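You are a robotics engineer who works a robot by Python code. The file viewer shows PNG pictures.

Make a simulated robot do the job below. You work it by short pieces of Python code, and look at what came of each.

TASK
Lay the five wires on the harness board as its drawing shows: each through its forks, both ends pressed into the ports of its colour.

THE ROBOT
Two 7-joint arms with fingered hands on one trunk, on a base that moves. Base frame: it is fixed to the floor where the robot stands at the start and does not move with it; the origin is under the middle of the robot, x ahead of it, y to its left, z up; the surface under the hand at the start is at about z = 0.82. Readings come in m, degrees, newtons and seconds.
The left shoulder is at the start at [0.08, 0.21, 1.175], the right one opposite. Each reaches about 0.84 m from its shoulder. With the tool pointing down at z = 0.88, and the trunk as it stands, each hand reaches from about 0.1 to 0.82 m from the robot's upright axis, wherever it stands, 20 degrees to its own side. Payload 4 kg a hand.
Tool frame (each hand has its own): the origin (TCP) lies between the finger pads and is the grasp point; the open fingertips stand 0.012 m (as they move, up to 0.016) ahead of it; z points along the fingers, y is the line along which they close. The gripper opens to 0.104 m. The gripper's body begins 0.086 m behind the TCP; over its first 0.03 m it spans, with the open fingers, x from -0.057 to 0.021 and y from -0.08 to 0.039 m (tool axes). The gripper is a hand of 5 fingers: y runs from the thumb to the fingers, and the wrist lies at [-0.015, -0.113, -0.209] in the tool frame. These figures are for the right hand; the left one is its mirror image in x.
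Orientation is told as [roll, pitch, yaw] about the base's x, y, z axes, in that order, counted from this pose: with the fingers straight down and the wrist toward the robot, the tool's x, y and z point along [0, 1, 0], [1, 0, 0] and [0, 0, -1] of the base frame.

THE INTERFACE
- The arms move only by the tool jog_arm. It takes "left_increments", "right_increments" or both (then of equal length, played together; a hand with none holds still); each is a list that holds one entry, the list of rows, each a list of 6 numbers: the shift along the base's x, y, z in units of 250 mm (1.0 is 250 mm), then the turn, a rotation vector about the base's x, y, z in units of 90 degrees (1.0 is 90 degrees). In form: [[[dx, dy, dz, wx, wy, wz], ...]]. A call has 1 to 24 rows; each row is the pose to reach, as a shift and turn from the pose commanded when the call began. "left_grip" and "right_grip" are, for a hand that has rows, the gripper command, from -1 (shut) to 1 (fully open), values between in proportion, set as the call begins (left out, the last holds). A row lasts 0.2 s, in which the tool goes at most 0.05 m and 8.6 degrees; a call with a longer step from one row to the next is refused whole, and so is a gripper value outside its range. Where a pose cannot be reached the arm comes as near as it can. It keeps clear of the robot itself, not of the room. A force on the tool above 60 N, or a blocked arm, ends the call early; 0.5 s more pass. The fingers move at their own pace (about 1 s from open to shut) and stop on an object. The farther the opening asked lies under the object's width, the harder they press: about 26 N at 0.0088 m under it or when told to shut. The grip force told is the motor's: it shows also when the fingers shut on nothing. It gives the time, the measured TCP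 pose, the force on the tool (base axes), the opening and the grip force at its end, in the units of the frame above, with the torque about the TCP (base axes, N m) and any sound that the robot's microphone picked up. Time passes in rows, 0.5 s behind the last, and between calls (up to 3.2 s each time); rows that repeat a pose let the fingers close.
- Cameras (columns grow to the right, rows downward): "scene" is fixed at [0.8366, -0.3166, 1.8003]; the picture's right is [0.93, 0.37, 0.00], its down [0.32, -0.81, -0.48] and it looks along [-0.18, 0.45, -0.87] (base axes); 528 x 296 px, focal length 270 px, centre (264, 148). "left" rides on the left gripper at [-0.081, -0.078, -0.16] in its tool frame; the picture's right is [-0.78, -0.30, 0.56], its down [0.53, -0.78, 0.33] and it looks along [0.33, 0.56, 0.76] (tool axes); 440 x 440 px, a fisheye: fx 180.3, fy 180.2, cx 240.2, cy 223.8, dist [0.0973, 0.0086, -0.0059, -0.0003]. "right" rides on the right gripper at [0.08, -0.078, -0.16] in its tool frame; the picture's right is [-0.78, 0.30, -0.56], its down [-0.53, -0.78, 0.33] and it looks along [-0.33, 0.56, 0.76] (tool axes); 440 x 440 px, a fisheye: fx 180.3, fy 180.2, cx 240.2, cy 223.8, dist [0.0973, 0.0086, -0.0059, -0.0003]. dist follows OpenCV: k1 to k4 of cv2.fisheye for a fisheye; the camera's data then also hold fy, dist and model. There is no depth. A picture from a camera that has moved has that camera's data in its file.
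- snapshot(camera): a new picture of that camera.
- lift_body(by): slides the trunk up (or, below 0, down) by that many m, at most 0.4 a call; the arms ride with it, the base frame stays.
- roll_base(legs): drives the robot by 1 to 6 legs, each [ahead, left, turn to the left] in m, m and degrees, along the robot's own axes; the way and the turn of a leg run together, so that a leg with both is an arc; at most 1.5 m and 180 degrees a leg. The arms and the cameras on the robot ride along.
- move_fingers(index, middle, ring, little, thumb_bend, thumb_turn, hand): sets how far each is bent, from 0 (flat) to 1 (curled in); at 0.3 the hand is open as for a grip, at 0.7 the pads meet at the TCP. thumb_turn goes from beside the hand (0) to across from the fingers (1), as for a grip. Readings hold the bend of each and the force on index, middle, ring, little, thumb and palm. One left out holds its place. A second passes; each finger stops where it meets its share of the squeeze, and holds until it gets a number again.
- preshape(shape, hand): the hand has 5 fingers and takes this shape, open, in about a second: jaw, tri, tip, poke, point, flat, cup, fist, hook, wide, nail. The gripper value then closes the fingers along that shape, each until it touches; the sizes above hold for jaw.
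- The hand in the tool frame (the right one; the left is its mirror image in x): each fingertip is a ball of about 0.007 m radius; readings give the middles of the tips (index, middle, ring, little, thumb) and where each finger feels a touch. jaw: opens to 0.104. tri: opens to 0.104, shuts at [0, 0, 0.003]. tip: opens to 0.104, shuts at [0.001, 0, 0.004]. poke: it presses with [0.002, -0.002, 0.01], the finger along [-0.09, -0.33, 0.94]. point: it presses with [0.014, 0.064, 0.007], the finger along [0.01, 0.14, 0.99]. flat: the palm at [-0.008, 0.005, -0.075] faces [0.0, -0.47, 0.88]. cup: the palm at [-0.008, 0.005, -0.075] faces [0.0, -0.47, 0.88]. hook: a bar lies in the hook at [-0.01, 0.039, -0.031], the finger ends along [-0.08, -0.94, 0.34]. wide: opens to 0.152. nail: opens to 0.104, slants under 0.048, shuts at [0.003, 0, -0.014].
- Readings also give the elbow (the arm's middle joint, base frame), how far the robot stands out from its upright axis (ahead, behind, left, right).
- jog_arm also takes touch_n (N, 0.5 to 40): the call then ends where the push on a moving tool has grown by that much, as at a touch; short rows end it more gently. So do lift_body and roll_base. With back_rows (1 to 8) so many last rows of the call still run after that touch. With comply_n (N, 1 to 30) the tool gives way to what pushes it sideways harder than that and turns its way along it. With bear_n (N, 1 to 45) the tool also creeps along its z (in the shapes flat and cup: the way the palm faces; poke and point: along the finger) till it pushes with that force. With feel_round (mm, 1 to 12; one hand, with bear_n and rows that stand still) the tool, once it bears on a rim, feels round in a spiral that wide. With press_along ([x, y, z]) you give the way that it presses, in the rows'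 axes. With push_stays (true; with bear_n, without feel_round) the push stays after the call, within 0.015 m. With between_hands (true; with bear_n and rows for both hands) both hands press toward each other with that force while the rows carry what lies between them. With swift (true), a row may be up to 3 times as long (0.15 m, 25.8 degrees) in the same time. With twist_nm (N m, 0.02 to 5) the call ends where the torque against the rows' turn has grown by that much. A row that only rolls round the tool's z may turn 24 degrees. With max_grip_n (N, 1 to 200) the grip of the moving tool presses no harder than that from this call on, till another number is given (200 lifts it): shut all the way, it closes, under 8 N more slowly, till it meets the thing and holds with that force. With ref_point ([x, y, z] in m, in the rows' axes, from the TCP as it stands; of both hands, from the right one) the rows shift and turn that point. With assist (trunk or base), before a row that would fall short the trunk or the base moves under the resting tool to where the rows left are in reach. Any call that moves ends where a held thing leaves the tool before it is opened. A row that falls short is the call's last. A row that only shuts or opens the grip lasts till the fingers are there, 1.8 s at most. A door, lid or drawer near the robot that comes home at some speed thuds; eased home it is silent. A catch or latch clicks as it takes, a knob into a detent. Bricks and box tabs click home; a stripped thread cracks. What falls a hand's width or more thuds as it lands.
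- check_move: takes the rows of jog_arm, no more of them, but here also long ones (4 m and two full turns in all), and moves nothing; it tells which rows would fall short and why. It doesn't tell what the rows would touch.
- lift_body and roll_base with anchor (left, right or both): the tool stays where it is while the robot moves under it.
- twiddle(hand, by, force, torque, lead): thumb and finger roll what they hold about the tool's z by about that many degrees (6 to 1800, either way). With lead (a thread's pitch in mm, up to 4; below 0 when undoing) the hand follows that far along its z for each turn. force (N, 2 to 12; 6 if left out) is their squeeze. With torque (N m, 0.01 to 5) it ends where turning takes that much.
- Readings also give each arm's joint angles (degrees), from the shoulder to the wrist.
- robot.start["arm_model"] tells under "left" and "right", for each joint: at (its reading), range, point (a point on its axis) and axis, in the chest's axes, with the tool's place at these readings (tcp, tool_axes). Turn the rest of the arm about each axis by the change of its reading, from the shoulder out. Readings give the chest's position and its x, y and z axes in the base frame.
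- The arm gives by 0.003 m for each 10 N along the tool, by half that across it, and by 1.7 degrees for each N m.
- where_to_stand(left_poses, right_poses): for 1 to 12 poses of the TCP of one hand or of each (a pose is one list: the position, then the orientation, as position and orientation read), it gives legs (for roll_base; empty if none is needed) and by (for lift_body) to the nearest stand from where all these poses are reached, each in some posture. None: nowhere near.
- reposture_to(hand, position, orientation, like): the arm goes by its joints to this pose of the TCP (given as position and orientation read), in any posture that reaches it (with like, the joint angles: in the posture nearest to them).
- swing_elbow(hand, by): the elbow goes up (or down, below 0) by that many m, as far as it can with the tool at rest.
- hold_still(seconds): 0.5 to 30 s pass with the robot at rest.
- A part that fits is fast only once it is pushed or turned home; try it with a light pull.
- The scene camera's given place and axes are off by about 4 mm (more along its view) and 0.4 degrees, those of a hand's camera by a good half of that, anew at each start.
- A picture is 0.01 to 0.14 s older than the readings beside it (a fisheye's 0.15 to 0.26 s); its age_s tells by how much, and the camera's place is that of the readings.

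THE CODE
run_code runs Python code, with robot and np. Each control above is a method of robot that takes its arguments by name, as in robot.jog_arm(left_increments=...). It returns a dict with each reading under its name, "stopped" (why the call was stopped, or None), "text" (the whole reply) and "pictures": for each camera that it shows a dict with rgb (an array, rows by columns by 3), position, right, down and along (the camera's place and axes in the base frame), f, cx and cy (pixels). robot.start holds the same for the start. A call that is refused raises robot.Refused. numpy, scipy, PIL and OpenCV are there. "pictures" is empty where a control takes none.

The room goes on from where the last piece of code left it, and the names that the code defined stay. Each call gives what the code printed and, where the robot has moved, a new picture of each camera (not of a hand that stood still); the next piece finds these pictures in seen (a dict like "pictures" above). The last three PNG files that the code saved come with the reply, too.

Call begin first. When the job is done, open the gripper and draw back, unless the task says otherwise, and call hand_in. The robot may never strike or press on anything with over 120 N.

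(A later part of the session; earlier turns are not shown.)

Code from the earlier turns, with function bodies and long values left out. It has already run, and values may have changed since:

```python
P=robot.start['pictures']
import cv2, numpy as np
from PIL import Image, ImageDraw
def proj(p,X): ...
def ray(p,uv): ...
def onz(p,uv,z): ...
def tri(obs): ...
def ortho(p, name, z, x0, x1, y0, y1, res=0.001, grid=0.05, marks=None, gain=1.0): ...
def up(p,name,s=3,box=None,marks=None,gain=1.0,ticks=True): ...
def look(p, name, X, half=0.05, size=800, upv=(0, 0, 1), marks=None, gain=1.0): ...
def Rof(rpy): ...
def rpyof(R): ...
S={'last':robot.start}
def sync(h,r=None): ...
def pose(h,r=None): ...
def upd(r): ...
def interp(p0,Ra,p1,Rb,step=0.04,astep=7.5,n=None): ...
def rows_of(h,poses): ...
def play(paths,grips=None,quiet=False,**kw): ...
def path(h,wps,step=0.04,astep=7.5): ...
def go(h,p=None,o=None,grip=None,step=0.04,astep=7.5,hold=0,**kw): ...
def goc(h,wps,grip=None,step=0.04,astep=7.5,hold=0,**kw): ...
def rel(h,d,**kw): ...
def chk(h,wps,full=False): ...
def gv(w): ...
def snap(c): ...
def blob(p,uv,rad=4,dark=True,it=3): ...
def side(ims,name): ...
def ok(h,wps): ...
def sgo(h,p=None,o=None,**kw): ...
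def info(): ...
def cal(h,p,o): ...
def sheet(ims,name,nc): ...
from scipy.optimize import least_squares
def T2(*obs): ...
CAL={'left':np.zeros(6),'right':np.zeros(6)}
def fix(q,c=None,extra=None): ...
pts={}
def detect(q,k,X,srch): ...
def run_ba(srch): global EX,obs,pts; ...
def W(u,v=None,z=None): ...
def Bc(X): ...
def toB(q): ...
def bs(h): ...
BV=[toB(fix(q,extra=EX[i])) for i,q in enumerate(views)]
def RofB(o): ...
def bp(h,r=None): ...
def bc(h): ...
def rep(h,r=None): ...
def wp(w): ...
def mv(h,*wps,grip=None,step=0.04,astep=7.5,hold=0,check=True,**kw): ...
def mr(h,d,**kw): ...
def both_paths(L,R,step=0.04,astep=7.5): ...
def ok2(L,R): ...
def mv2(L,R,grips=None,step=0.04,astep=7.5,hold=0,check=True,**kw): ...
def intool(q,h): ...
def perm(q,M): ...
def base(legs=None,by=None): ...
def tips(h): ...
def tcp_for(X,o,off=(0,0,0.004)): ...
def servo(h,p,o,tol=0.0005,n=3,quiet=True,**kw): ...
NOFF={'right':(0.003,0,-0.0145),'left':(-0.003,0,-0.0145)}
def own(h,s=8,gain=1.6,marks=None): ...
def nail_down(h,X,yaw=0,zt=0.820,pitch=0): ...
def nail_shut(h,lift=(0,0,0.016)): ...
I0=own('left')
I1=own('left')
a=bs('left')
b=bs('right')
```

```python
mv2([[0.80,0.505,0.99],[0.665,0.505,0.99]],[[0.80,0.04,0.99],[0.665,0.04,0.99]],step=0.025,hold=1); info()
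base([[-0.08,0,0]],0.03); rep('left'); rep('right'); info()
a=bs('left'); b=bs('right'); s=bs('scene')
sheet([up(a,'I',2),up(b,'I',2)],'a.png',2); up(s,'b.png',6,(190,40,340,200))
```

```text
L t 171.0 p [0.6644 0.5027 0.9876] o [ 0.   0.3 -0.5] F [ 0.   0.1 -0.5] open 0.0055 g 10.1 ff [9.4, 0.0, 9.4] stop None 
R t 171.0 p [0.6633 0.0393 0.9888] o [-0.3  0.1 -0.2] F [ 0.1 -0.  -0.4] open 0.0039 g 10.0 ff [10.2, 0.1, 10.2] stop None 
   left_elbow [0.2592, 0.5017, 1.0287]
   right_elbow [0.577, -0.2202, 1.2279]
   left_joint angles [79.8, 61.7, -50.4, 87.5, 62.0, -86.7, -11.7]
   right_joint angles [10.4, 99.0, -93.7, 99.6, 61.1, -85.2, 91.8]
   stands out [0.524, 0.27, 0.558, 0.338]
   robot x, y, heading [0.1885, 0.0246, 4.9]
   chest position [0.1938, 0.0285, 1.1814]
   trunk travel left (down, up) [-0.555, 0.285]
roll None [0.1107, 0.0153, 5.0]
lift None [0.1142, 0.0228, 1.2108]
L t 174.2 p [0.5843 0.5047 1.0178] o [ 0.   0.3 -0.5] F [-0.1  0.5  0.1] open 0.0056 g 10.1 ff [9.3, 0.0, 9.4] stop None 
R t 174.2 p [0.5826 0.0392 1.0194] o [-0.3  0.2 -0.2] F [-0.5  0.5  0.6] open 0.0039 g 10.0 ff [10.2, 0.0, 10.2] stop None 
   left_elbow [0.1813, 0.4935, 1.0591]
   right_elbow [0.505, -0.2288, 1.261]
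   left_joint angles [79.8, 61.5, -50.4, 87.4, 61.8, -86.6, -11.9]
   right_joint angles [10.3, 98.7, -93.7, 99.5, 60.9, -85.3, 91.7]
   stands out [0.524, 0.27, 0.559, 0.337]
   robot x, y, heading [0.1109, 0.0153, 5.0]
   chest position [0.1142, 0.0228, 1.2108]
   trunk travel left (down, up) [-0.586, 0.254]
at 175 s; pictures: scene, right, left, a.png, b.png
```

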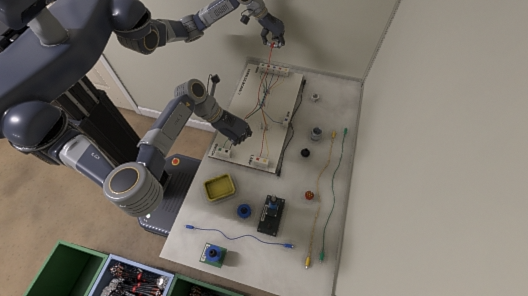

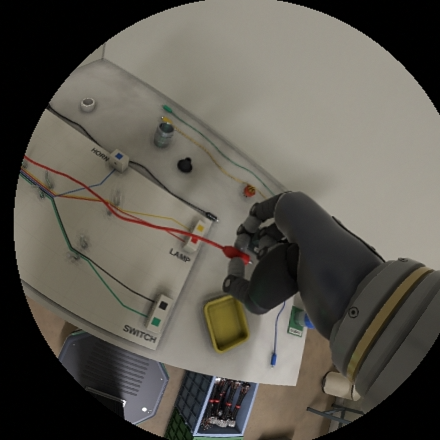

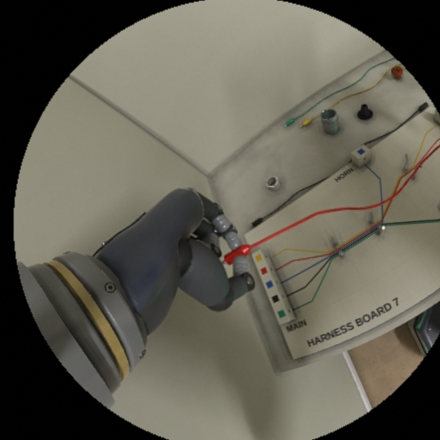

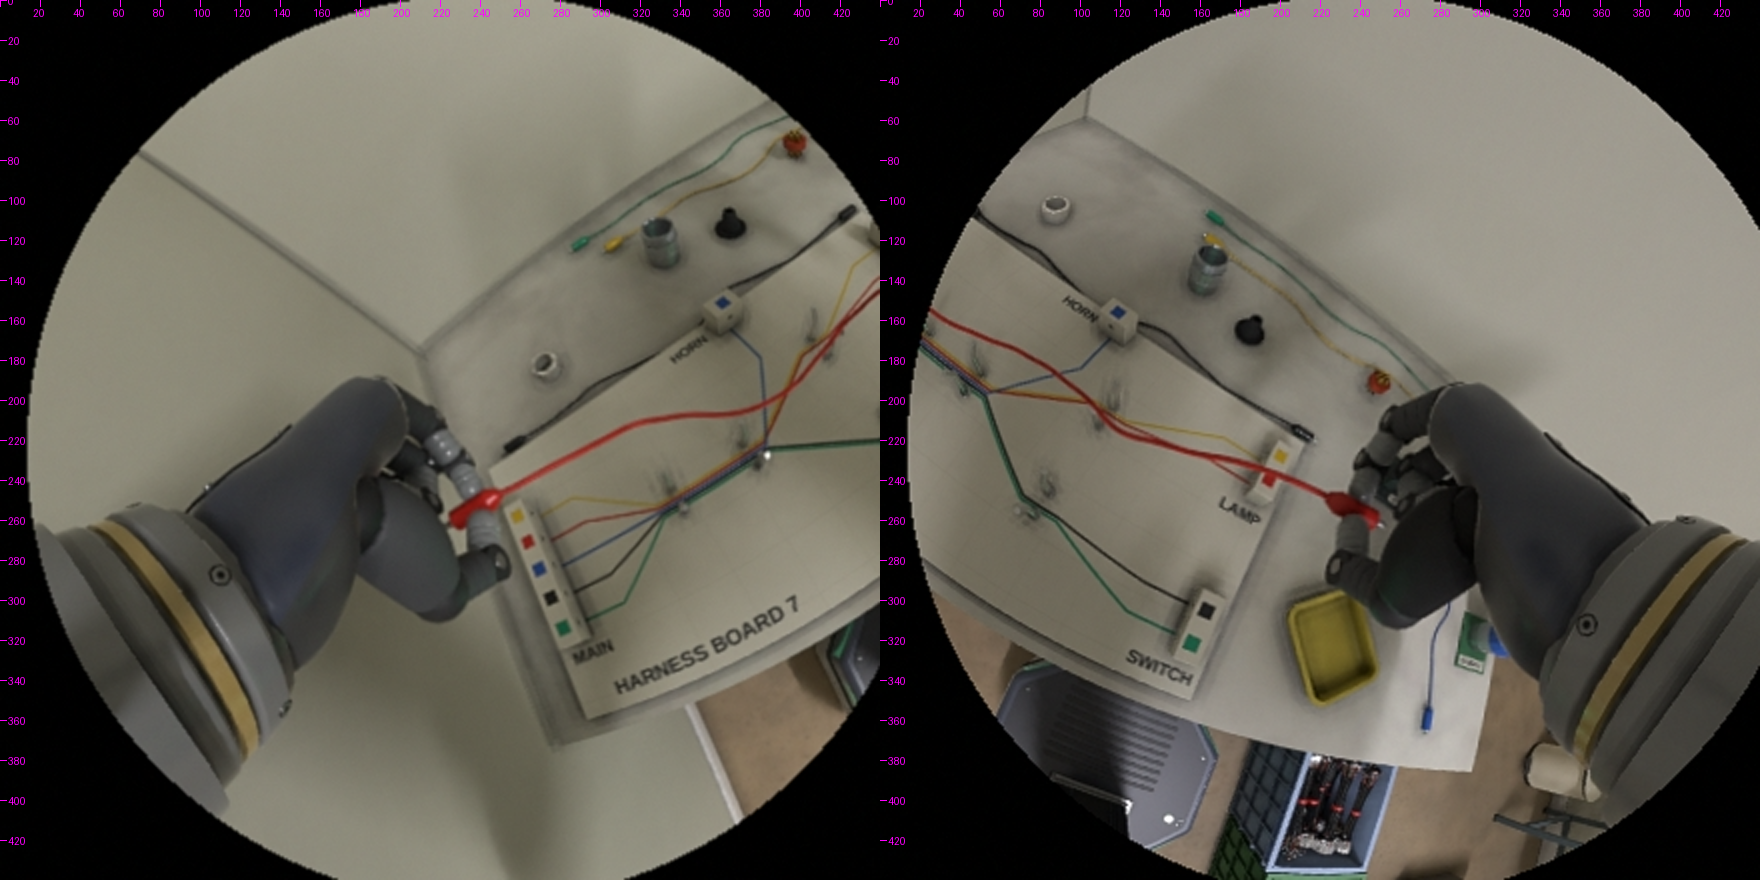

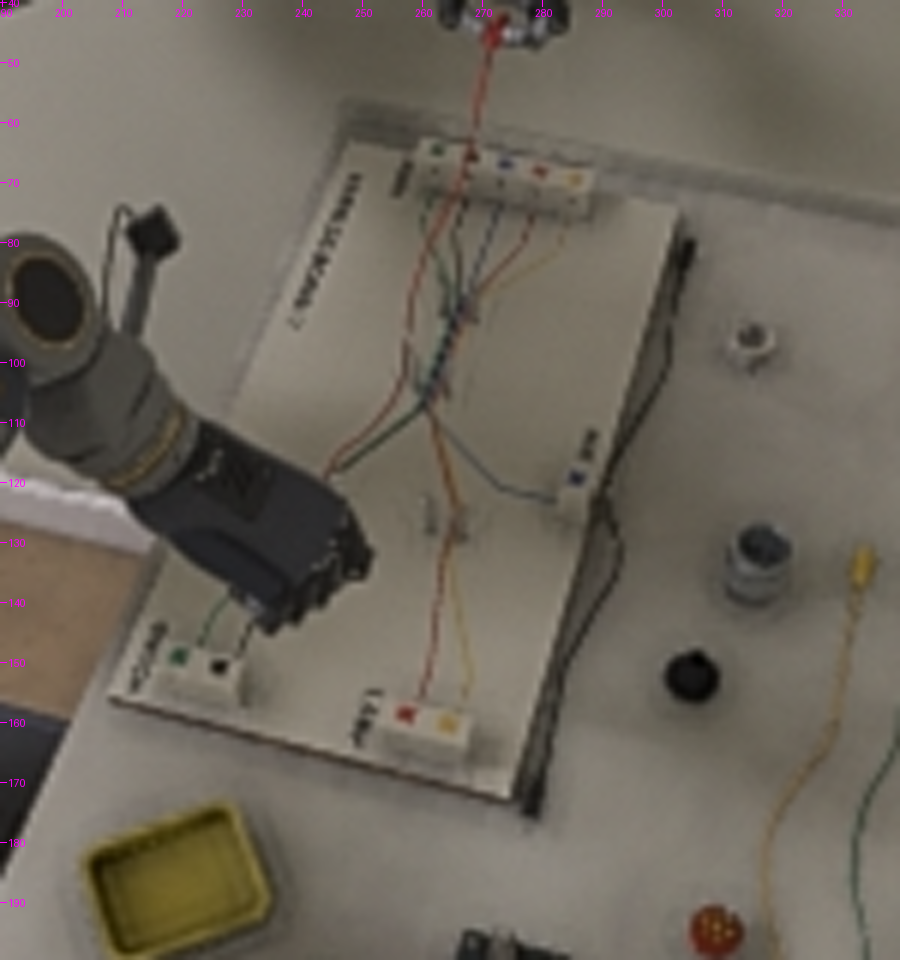

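```python
sc=dict(P['scene']); sc['hand']='scene'; CAL['scene']=np.zeros(6)
guess={'qMg':(262.5,64.5),'qMk':(268,65.5),'qMb':(273.7,66.7),'qMr':(279.5,68),'qMy':(285.3,69.3),'qH':(285.7,119.3),'qLr':(257.2,158.6),'qLy':(264.2,160),'qSg':(219.3,149),'qSk':(226,150.7)}
def cblob(q,uv,rad=2.6):
    im=q['rgb'].astype(float); g=im.min(2); u,v=uv
    for _ in range(4):
        U,Vv=np.meshgrid(np.arange(int(u)-4,int(u)+6),np.arange(int(v)-4,int(v)+6)); w=g[Vv,U]; m=np.hypot(U-u,Vv-v)<=rad
        hi=w[m].max(); lo=w[m].min(); ww=np.clip(hi-0.35*(hi-lo)-w,0,None)*m
        u=(ww*U).sum()/ww.sum(); v=(ww*Vv).sum()/ww.sum()
    return np.array([u,v])
so={k:cblob(sc,v) for k,v in guess.items()}
def f(c):
    z=fix(sc,c); return np.r_[np.concatenate([(proj(z,pts[k])-so[k])/0.15 for k in so]),c/np.array([.004,.004,.008,.007,.007,.007])]
s_=least_squares(f,np.zeros(6),x_scale=1e-3); CAL['scene']=s_.x; print(s_.x,np.round(s_.fun[:20]*0.15,2))
def bs(h):
    q=dict(snap(h)); q['hand']=h; q=fix(q)
    if h!='scene': q['tcp']=bp(h)
    return toB(q)
def score(q,col):
    im=q['rgb'].astype(np.float32); R,G,B=im[...,0],im[...,1],im[...,2]; T=R+G+B+30
    if col=='r': s=(R-np.maximum(G,B)*1.15)/T*4
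    if col=='g': s=(G-R*1.02)/T*8
    if col=='b': s=(B-R*0.95)/T*5
    if col=='y': s=(np.minimum(R,G*1.2)-B*1.45)/T*6
    if col=='k':
        g=T/3; bg=cv2.morphologyEx(g,cv2.MORPH_CLOSE,np.ones((9,9),np.uint8)); s=(1-g/bg)*1.6-(im.max(2)-im.min(2))/T*3
    return np.clip(s,0,1).astype(np.float32)
def samp(q,sm,X):
    uv=proj(q,X).astype(np.float32); sh=uv.shape[:-1]; uv=uv.reshape(sh[0],-1,2)
    val=cv2.remap(sm,uv[...,0],uv[...,1],cv2.INTER_LINEAR)
    H,Wd=sm.shape; vis=(uv[...,0]>1)&(uv[...,0]<Wd-2)&(uv[...,1]>1)&(uv[...,1]<H-2)
    if q.get('model')=='fisheye': vis&=np.hypot(uv[...,0]-240,uv[...,1]-224)<224
    return val.reshape(sh),vis.reshape(sh)
FORK={1:(0.580,0.413),2:(0.580,0.337),3:(0.629,0.217),4:(0.525,0.217)}
def slices(qs,col,fs,z1=1.02,name=None,res=0.0004,half=0.06):
    ims=[]
    for f_ in fs:
        u0,v=FORK[f_]; us=np.arange(u0-half,u0+half,res); zs=np.arange(z1,0.825,-res)
        Uu,Zz=np.meshgrid(us,zs); X=np.stack([Uu,np.full_like(Uu,v),Zz],-1); ch=[]
        for q in qs:
            val,vis=samp(q,score(q,col),X); ch.append(np.clip(val*vis*(1.8 if q['hand']=='scene' else 1.2),0,1))
        while len(ch)<3: ch.append(0*Uu)
        I=Image.fromarray((np.stack(ch,-1)*255).astype(np.uint8)); D=ImageDraw.Draw(I)
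        px=lambda u,z:((u-us[0])/res,(z1-z)/res)
        for sg in (-1,1): D.line([px(u0+sg*.0125,.835),px(u0+sg*.0125,.866),px(u0+sg*.019,.882)],fill=(255,255,255),width=1)
        D.line([px(us[0],.835),px(us[-1],.835)],fill=(128,128,128))
        for z in np.arange(0.84,z1,0.02): D.text((2,px(0,z)[1]-5),'%.2f'%z,fill=(255,255,0))
        for u in np.arange(-0.04,0.05,0.02): D.text((px(u0+u,0)[0]-12,2),'%.3f'%(u0+u),fill=(255,255,0)); D.line([px(u0+u,z1-.006),px(u0+u,z1-.009)],fill=(255,255,0))
        ims.append(I)
    if name: side(ims,name)
    return ims
Q=[bs('left'),bs('right'),bs('scene')]
slices(Q,'r',[1,2,3],1.05,'a.png');
```

```text
[ 0.0029 -0.02    0.0096 -0.0157 -0.0059  0.01  ] [-0.42  0.08  0.18 -0.59  0.09  0.56  0.04  0.21 -0.03  0.57  0.4  -0.85  0.04 -0.02  0.13  0.15 -0.25 -0.06 -0.17 -0.07]
at 176 s; pictures: a.png
```

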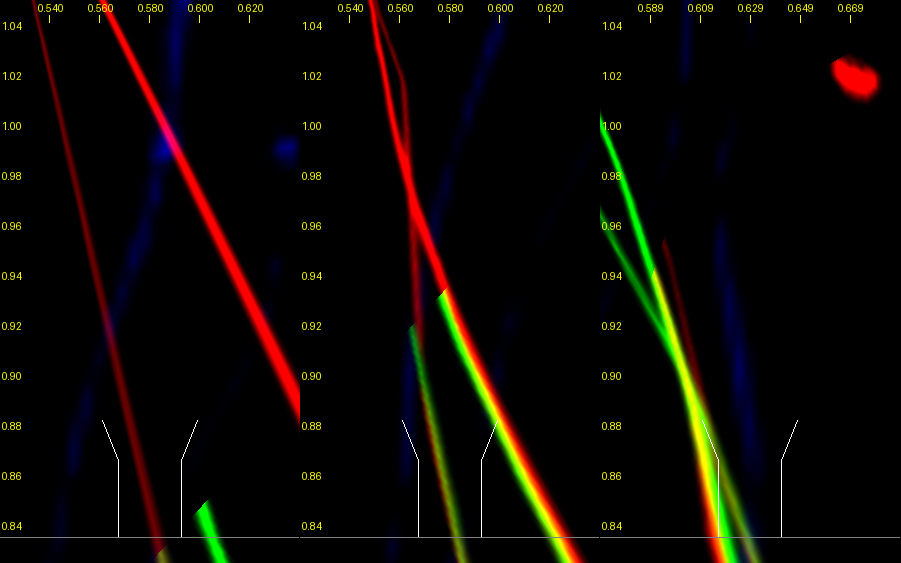

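```python
# mosaic of the empty board from the calibrated hand views (median)
res=0.001; u0,u1,v0,v1=0.43,0.73,0.02,0.58
us=np.arange(u1,u0,-res); vs=np.arange(v1,v0,-res); UU,VV=np.meshgrid(us,vs,indexing='ij'); GX=np.stack([UU,VV,np.full_like(UU,0.835)],-1)
def hp(im):
    g=im.astype(np.float32); bg=cv2.GaussianBlur(cv2.morphologyEx(g,cv2.MORPH_CLOSE,np.ones((17,17),np.uint8)),(0,0),3)
    return g/(bg+3)
st=[]
for q in BV[:24]:
    uv=proj(q,GX).astype(np.float32); im=cv2.remap(q['rgb'],uv[...,0],uv[...,1],cv2.INTER_CUBIC)
    vis=(np.hypot(uv[...,0]-240,uv[...,1]-224)<218)&(uv[...,0]<436)&(uv[...,1]<436)&(uv[...,1]>3)
    hh=hp(im); hh[~vis]=np.nan; hh[cv2.blur(im.mean(2),(9,9))<55]=np.nan; st.append(hh)
import warnings; warnings.simplefilter('ignore')
MOS=np.nan_to_num(np.nanmedian(np.array(st),0),nan=1.0)
m=np.ones(UU.shape,bool); m&=(VV<0.53)&(VV>0.085)&(UU>0.445)&(UU<0.69); m&=~((UU<0.52)&(VV<0.33))
ref=cv2.GaussianBlur(MOS.mean(2),(0,0),2.2)
def f(c):
    z=toB(fix(sc,c[:6])); uv=proj(z,GX).astype(np.float32)
    im=cv2.remap(sc['rgb'].astype(np.float32),uv[...,0],uv[...,1],cv2.INTER_CUBIC); g=cv2.GaussianBlur(hp(im).mean(2),(0,0),1)
    r=((g-g[m].mean())-(ref-ref[m].mean())*c[6])[m][::7]/0.05
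    z=fix(sc,c[:6])
    return np.r_[r,np.concatenate([(proj(z,pts[k])-so[k])/0.2 for k in ('qH','qLr','qLy','qSg','qSk')]),c[:6]/np.array([.003,.003,.006,.005,.005,.005])]
x=np.r_[np.zeros(6),0.8]
for it in range(12):
    r=f(x); J=np.array([(f(x+d)-f(x-d))/(2*d.sum()) for d in np.eye(7)*0.0007]).T; x=x-np.linalg.lstsq(J,r,rcond=None)[0]
print(x,np.round(f(x)[-16:-6]*0.2,2)); CAL['scene']=x[:6]
z=toB(fix(sc)); up(z,'b.png',8,(200,50,310,180),marks=[Bc(v) for v in pts.values()]+[[0.72,0.573,0.835],[0.72,0.03,0.835],[0.44,0.03,0.835],[0.44,0.573,0.835],[0.876,0.067,0.826]],gain=1.3)
Image.fromarray(np.clip(MOS*200,0,255).astype(np.uint8)).resize((1120,600)).save('c.png')
Q[2]=bs('scene'); slices(Q,'r',[1,2,3],1.05,'a.png');
```

```text
[-0.0084 -0.0069 -0.0117 -0.0032  0.0047  0.008   0.9808] [-0.2  -0.01  0.17 -0.3   0.12 -0.17  0.51 -0.16  0.49 -0.2 ]
at 176 s; pictures: b.png, c.png, a.png
```

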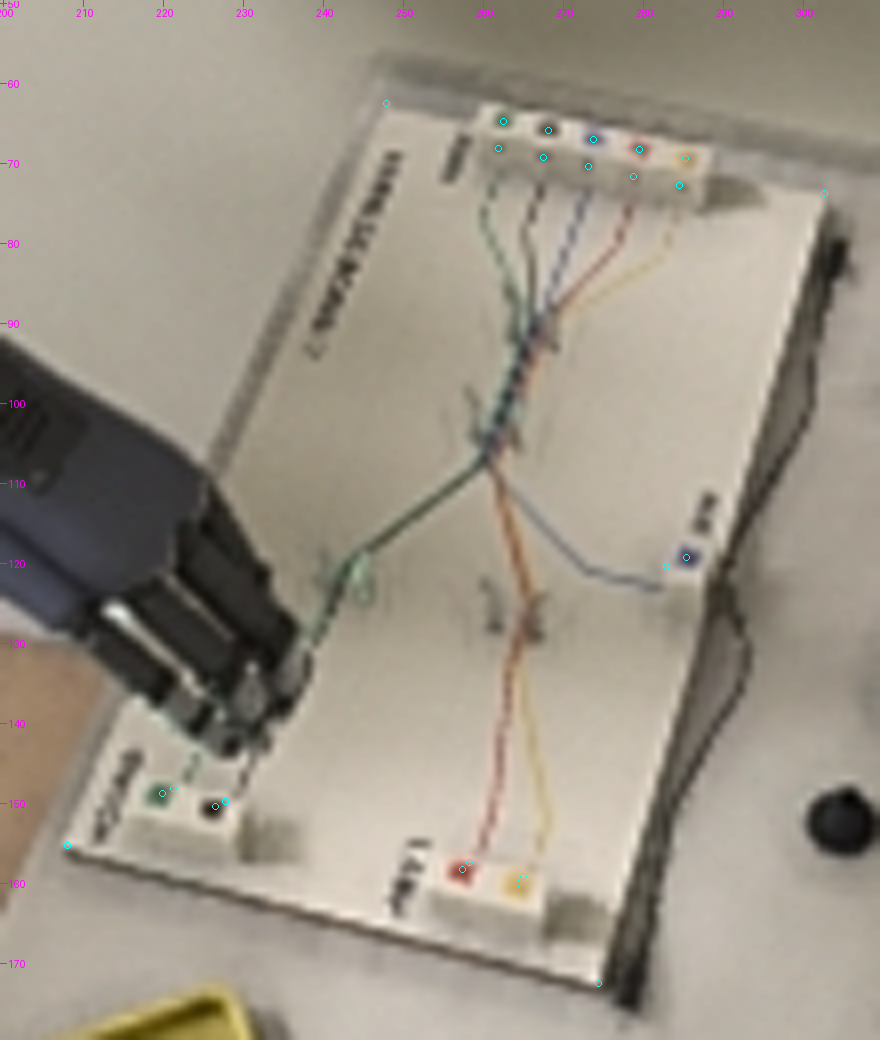

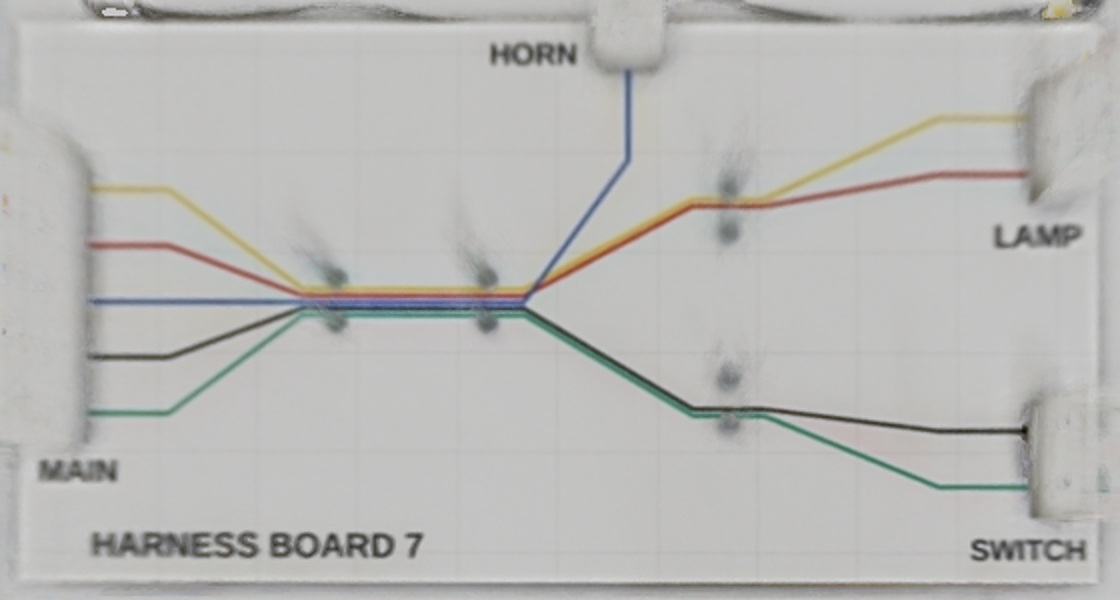

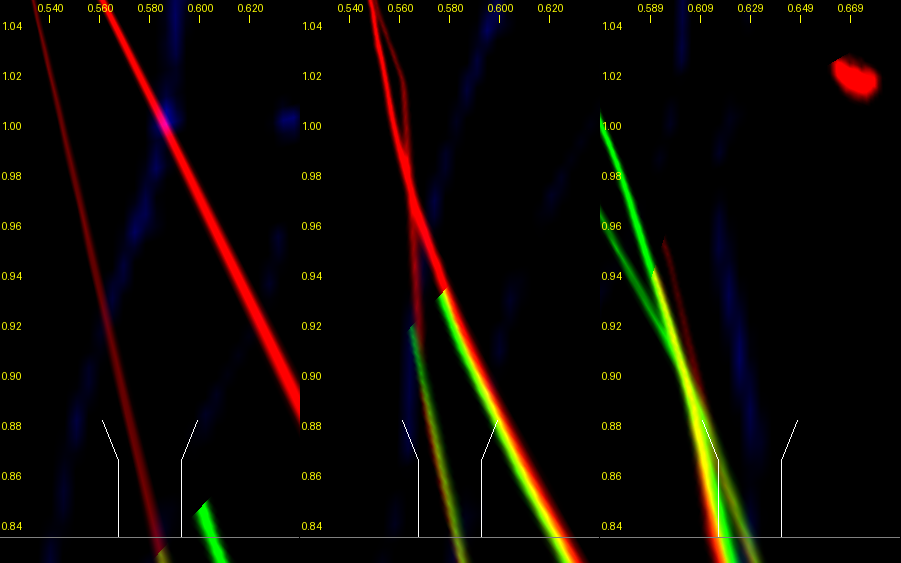

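```python
def see(col,fs,z1=0.97,ctr=None):
    global Q
    Q=[bs('left'),bs('right'),bs('scene')]
    slices(Q,col,fs,z1,'a.png',res=0.0003)
    c=ctr or [[0.585,0.375,0.86],[0.61,0.27,0.86]]
    side([look(Q[0],None,c[0],0.10,650,gain=1.5)['I'],look(Q[1],None,c[1],0.10,650,gain=1.5)['I'],look(Q[2],None,[0.59,0.31,0.86],0.17,650,gain=1.5)['I']],'b.png')
mv2([([0.555,0.50,0.965],[0,0,10])],[([0.675,0.05,0.965],[0,0,10])],step=0.02,hold=3)
see('r',[1,2,3])
```

```text
L t 178.3 p [0.5547 0.4982 0.9647] o [-0.2 -0.1  9.9] F [ 0.9 -0.6 -1.2] open 0.0056 g 9.7 ff [9.3, 0.0, 9.3] stop None 
R t 178.3 p [0.6756 0.0499 0.9646] o [ 0.2 -0.4 10. ] F [-0.5 -0.1  0. ] open 0.0039 g 10.0 ff [10.2, 0.0, 10.2] stop None
at 179 s; pictures: scene, right, left, a.png, b.png
```

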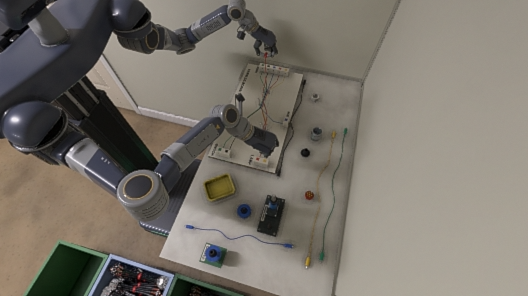

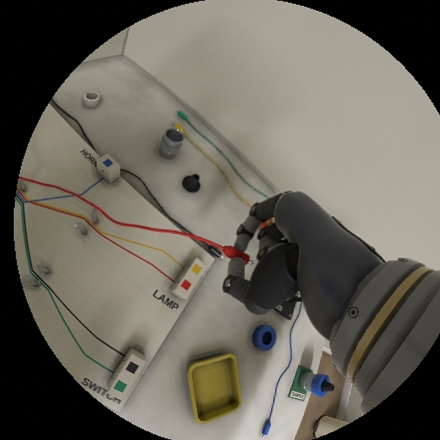

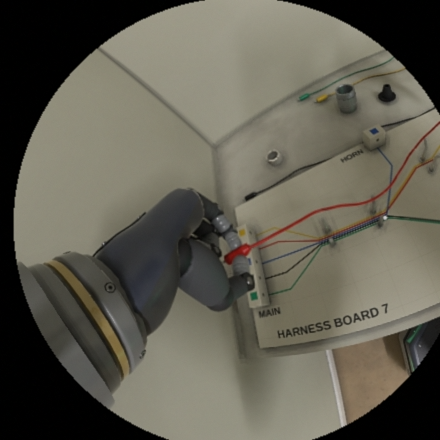

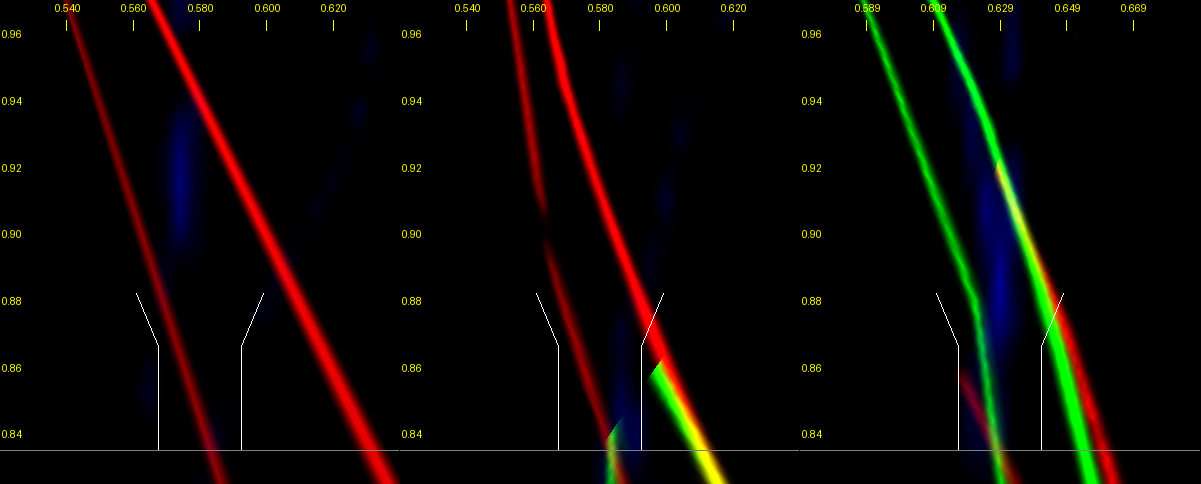

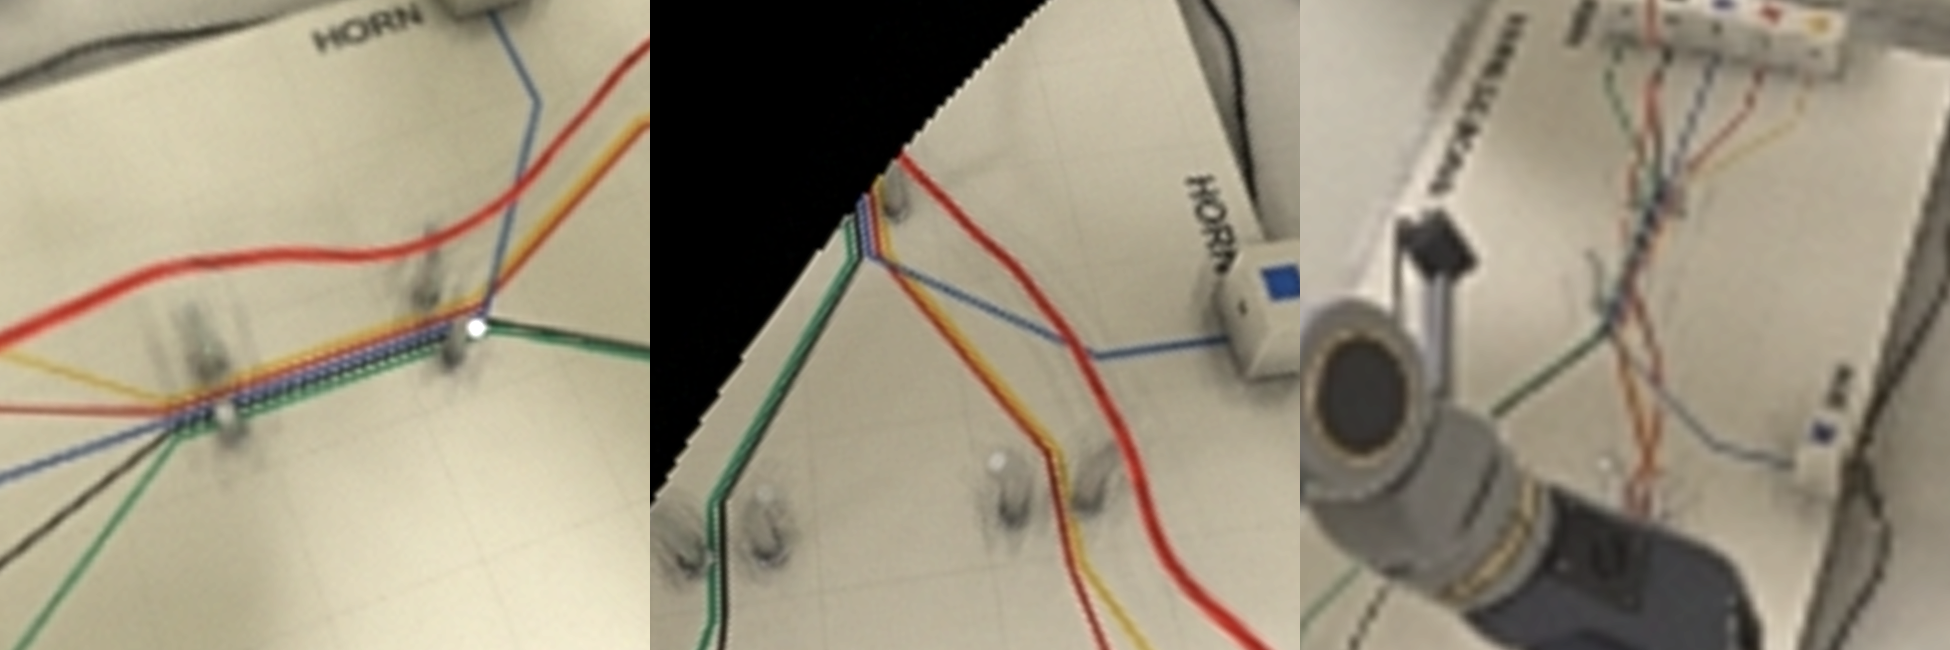

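```python
mv2([[0.551,0.50,0.96],[0.551,0.50,0.925]],[[0.669,0.05,0.96],[0.669,0.05,0.925]],step=0.01,hold=3)
see('r',[1,2,3])
```

```text
L t 180.4 p [0.5508 0.4989 0.9236] o [-0.2 -0.1  9.9] F [ 1.1  0.6 -0.4] open 0.0056 g 10.2 ff [9.4, 0.0, 9.3] stop None 
R t 180.4 p [0.6699 0.0496 0.9255] o [ 0.2 -0.4 10. ] F [ 0.2  0.6 -0.6] open 0.0039 g 9.7 ff [10.2, 0.1, 10.3] stop None
at 181 s; pictures: scene, right, left, a.png, b.png
```

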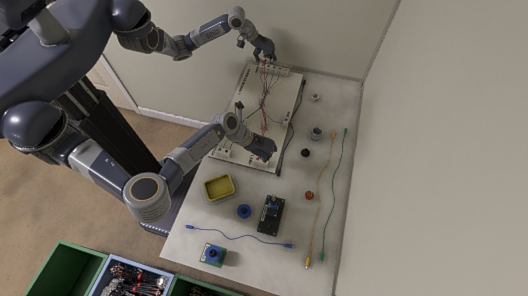

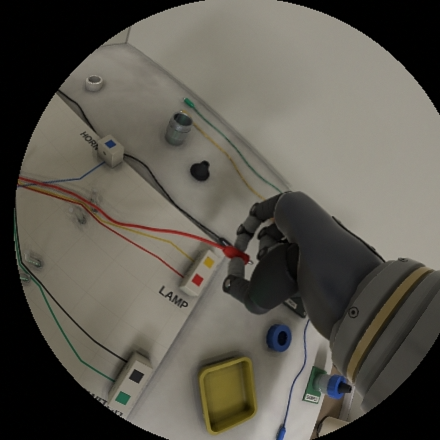

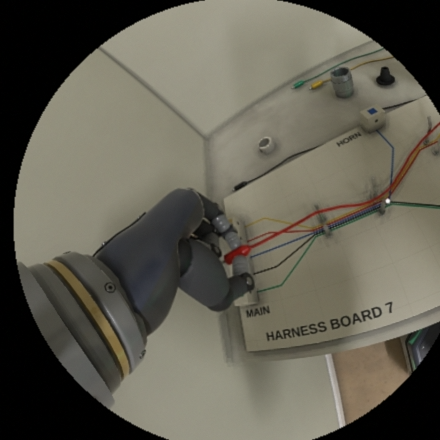

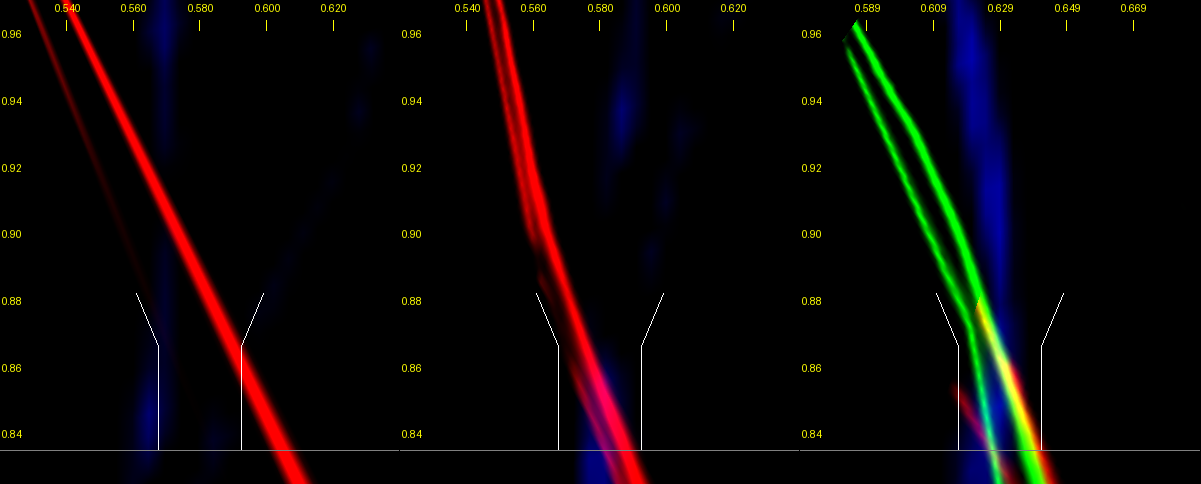

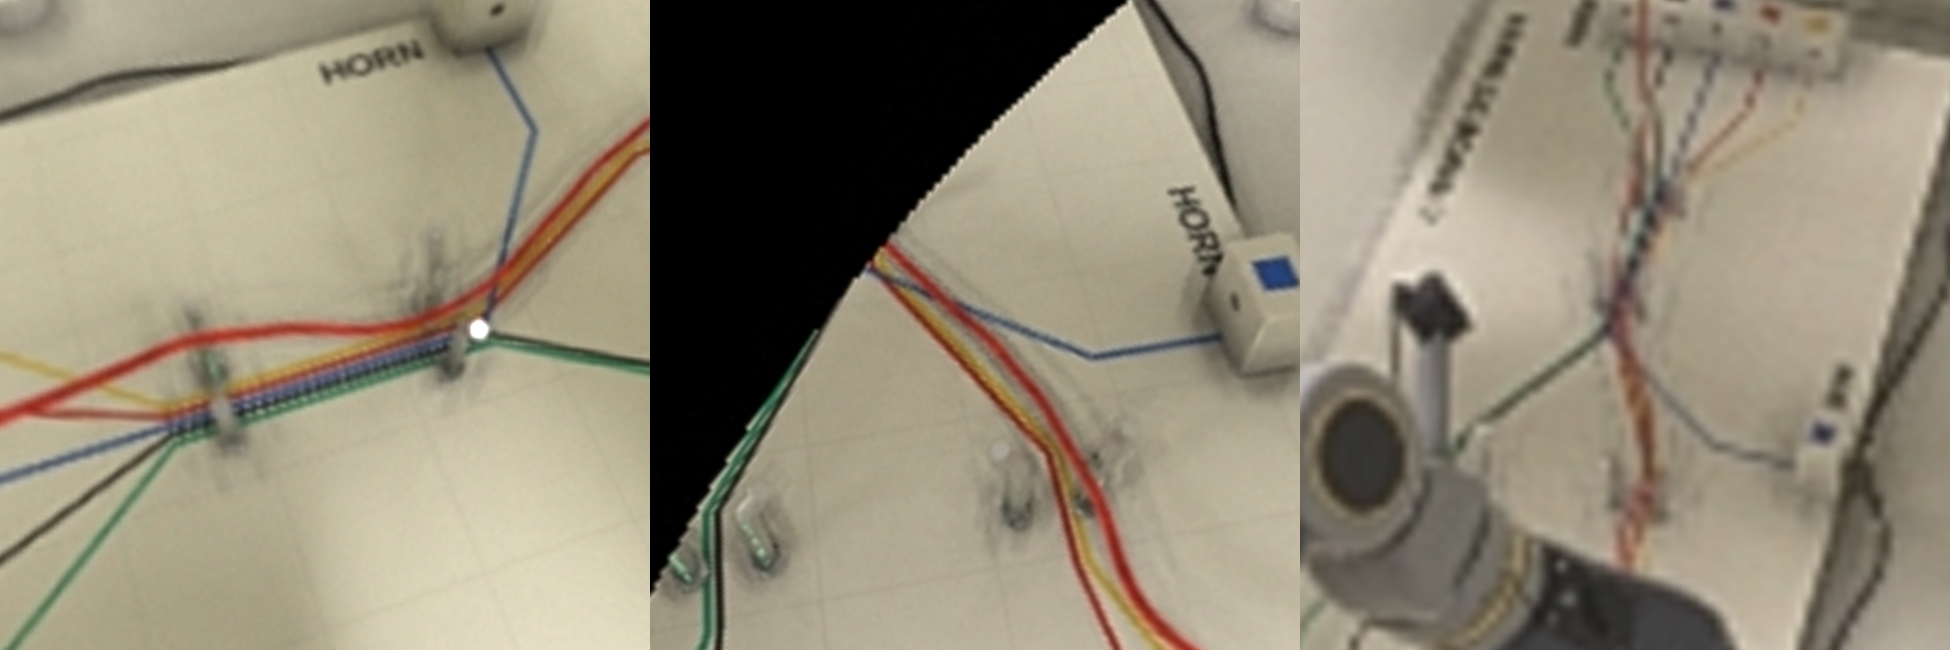

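```python
mv2([([0.570,0.50,0.91],[0,0,4]),[0.570,0.50,0.865]],[([0.665,0.055,0.915],[0,0,5]),[0.66,0.055,0.895]],step=0.01,hold=3)
see('r',[1,2,3]); info()
```

```text
L t 183.0 p [0.5688 0.4982 0.8648] o [-0.3  0.   4.4] F [ 0.5 -0.9 -0.3] open 0.0056 g 10.0 ff [9.4, 0.0, 9.4] stop None 
R t 183.0 p [0.6596 0.0554 0.8955] o [-0.  -0.2  5. ] F [ 0.   0.  -1.3] open 0.0039 g 10.7 ff [10.2, 0.0, 10.2] stop None 
   left_elbow [0.1434, 0.4207, 0.9799]
   right_elbow [0.5053, -0.2101, 1.181]
   left_joint angles [88.0, 40.7, -61.3, 86.9, 48.0, -70.3, -18.2]
   right_joint angles [6.6, 83.4, -104.5, 79.5, 47.5, -65.1, 82.8]
   stands out [0.6, 0.27, 0.555, 0.328]
   robot x, y, heading [0.1109, 0.0153, 5.0]
   chest position [0.1138, 0.0228, 1.2121]
   trunk travel left (down, up) [-0.586, 0.254]
at 183 s; pictures: scene, right, left, a.png, b.png
```

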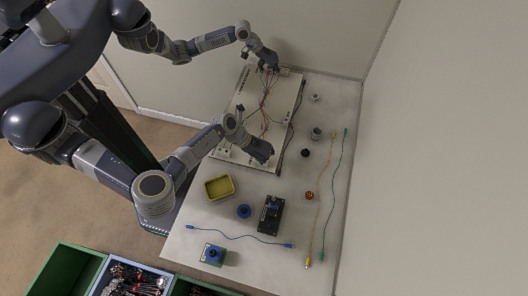

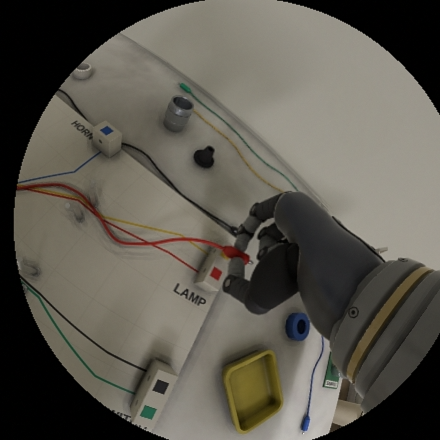

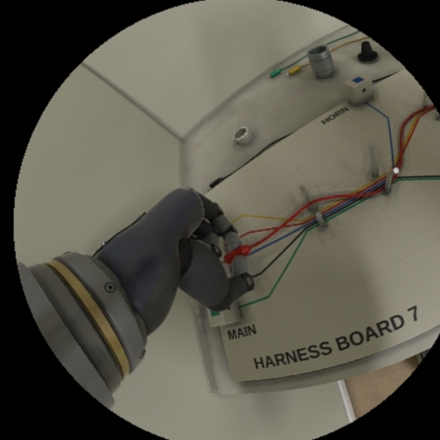

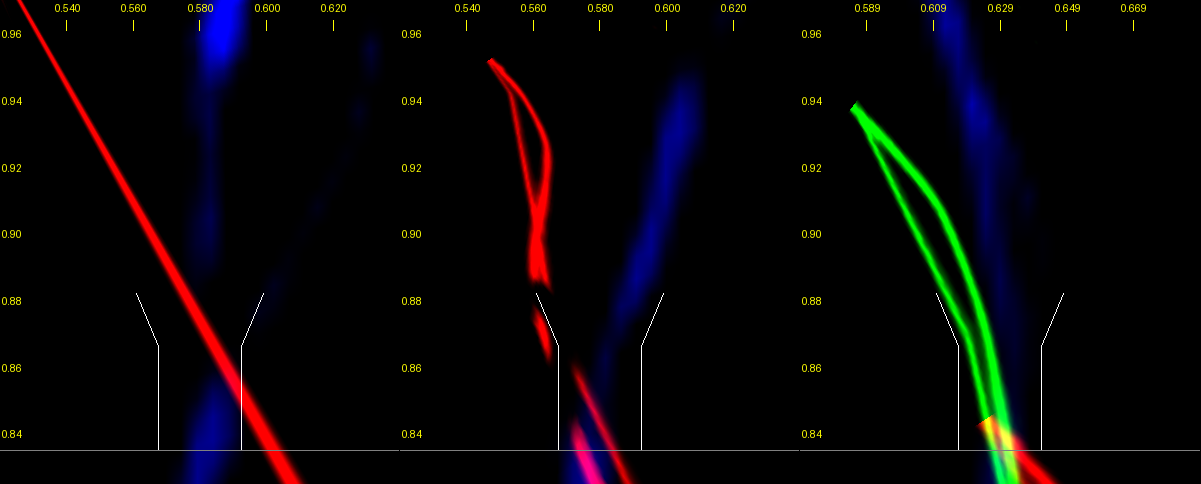

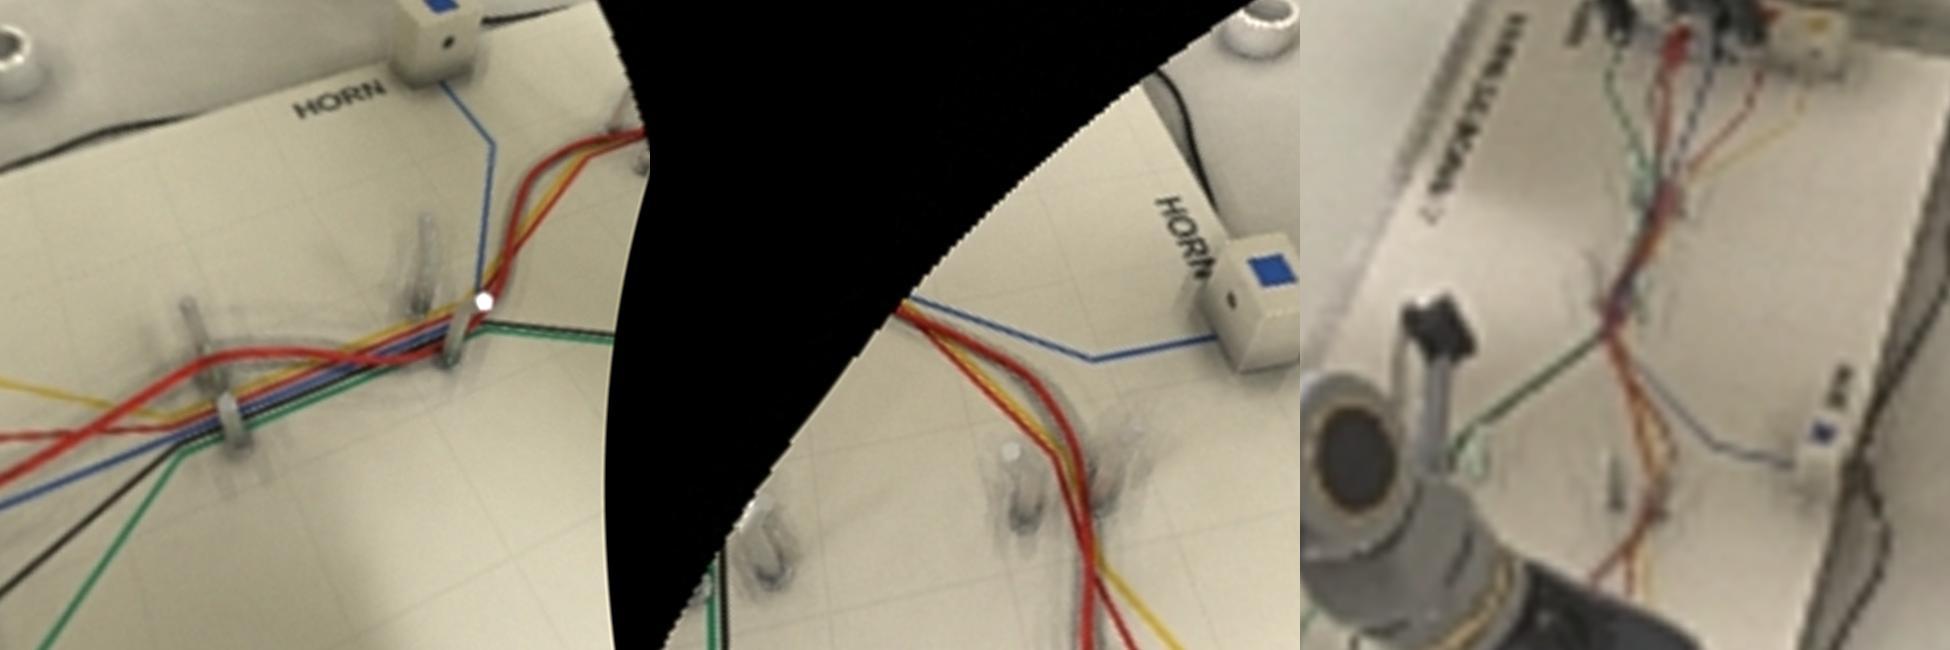

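```python
from scipy.spatial import ConvexHull
PLUG=dict(r=0.006,Lc=0.022,Lr=0.008,rr=0.003)
def plug_pts(F,d,g=PLUG):
    # F: centre of the front face, d: unit axis toward the pin
    a=np.cross(d,[0.1,0.2,1.]); a/=np.linalg.norm(a); b=np.cross(d,a); t=np.linspace(0,2*np.pi,40,endpoint=False)
    C=np.cos(t)[:,None]*a+np.sin(t)[:,None]*b
    return np.concatenate([F-d*s+C*r for s,r in ((0,g['r']-0.0004),(0.0005,g['r']),(g['Lc'],g['r']),(g['Lc']+g['Lr']*0.5,(g['r']+g['rr'])/2+0.0005),(g['Lc']+g['Lr'],g['rr']))])
def sdpoly(uv,px):
    E=ConvexHull(uv).equations; return (px@E[:,:2].T+E[:,2]).max(1)
def axis_of(h,yaw,pitch):
    sx=-1 if h=='right' else 1
    return np.array([sx*np.cos(yaw)*np.cos(pitch),np.sin(yaw)*np.cos(pitch),np.sin(pitch)])
def tview(q):
    p,R=q['tcp']; z=dict(q); z['position']=R.T@(q['position']-p)
    for k in ('right','down','along'): z[k]=R.T@q[k]
    return z
def overlay(q,F,d,box,s=12,gain=1.6,extra=[]):
    I=up(q,'I',s,box,gain=gain); D=ImageDraw.Draw(I); uv=proj(q,plug_pts(F,d)); hv=uv[ConvexHull(uv).vertices]
    tr=lambda w:((w[0]-box[0]+.5)*s-.5,(w[1]-box[1]+.5)*s-.5)
    D.line([tr(w) for w in list(hv)+[hv[0]]],fill=(0,255,255))
    D.line([tr(proj(q,F+d*t)) for t in (0,0.009)],fill=(0,255,0)); D.line([tr(proj(q,F-d*t)) for t in (0.030,0.045)],fill=(0,255,0))
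    for X in extra:
        c=tr(proj(q,X)); D.ellipse([c[0]-5,c[1]-5,c[0]+5,c[1]+5],outline=(255,255,0))
    return I
for h,q in (('left',Q[0]),('right',Q[1])): print(h,tview(q)['position'],S['last'][h+'_fingertips'][0],S['last'][h+'_fingertips'][4])
tl,tr_=tview(Q[0]),tview(Q[1])
side([overlay(tl,np.array([0.012,0.0,-0.0135]),axis_of('left',0,0),(205,228,270,280)),overlay(tr_,np.array([-0.011,-0.002,-0.0135]),axis_of('right',0,0),(208,228,273,280))],'a.png')
```

```text
left [-0.0782 -0.0788 -0.1572] [-0.004, 0.0078, -0.0143] [-0.003, -0.0131, -0.0149]
right [ 0.0778 -0.075  -0.1572] [0.0057, 0.0072, -0.0127] [0.0038, -0.0123, -0.0153]
at 183 s; pictures: a.png
```

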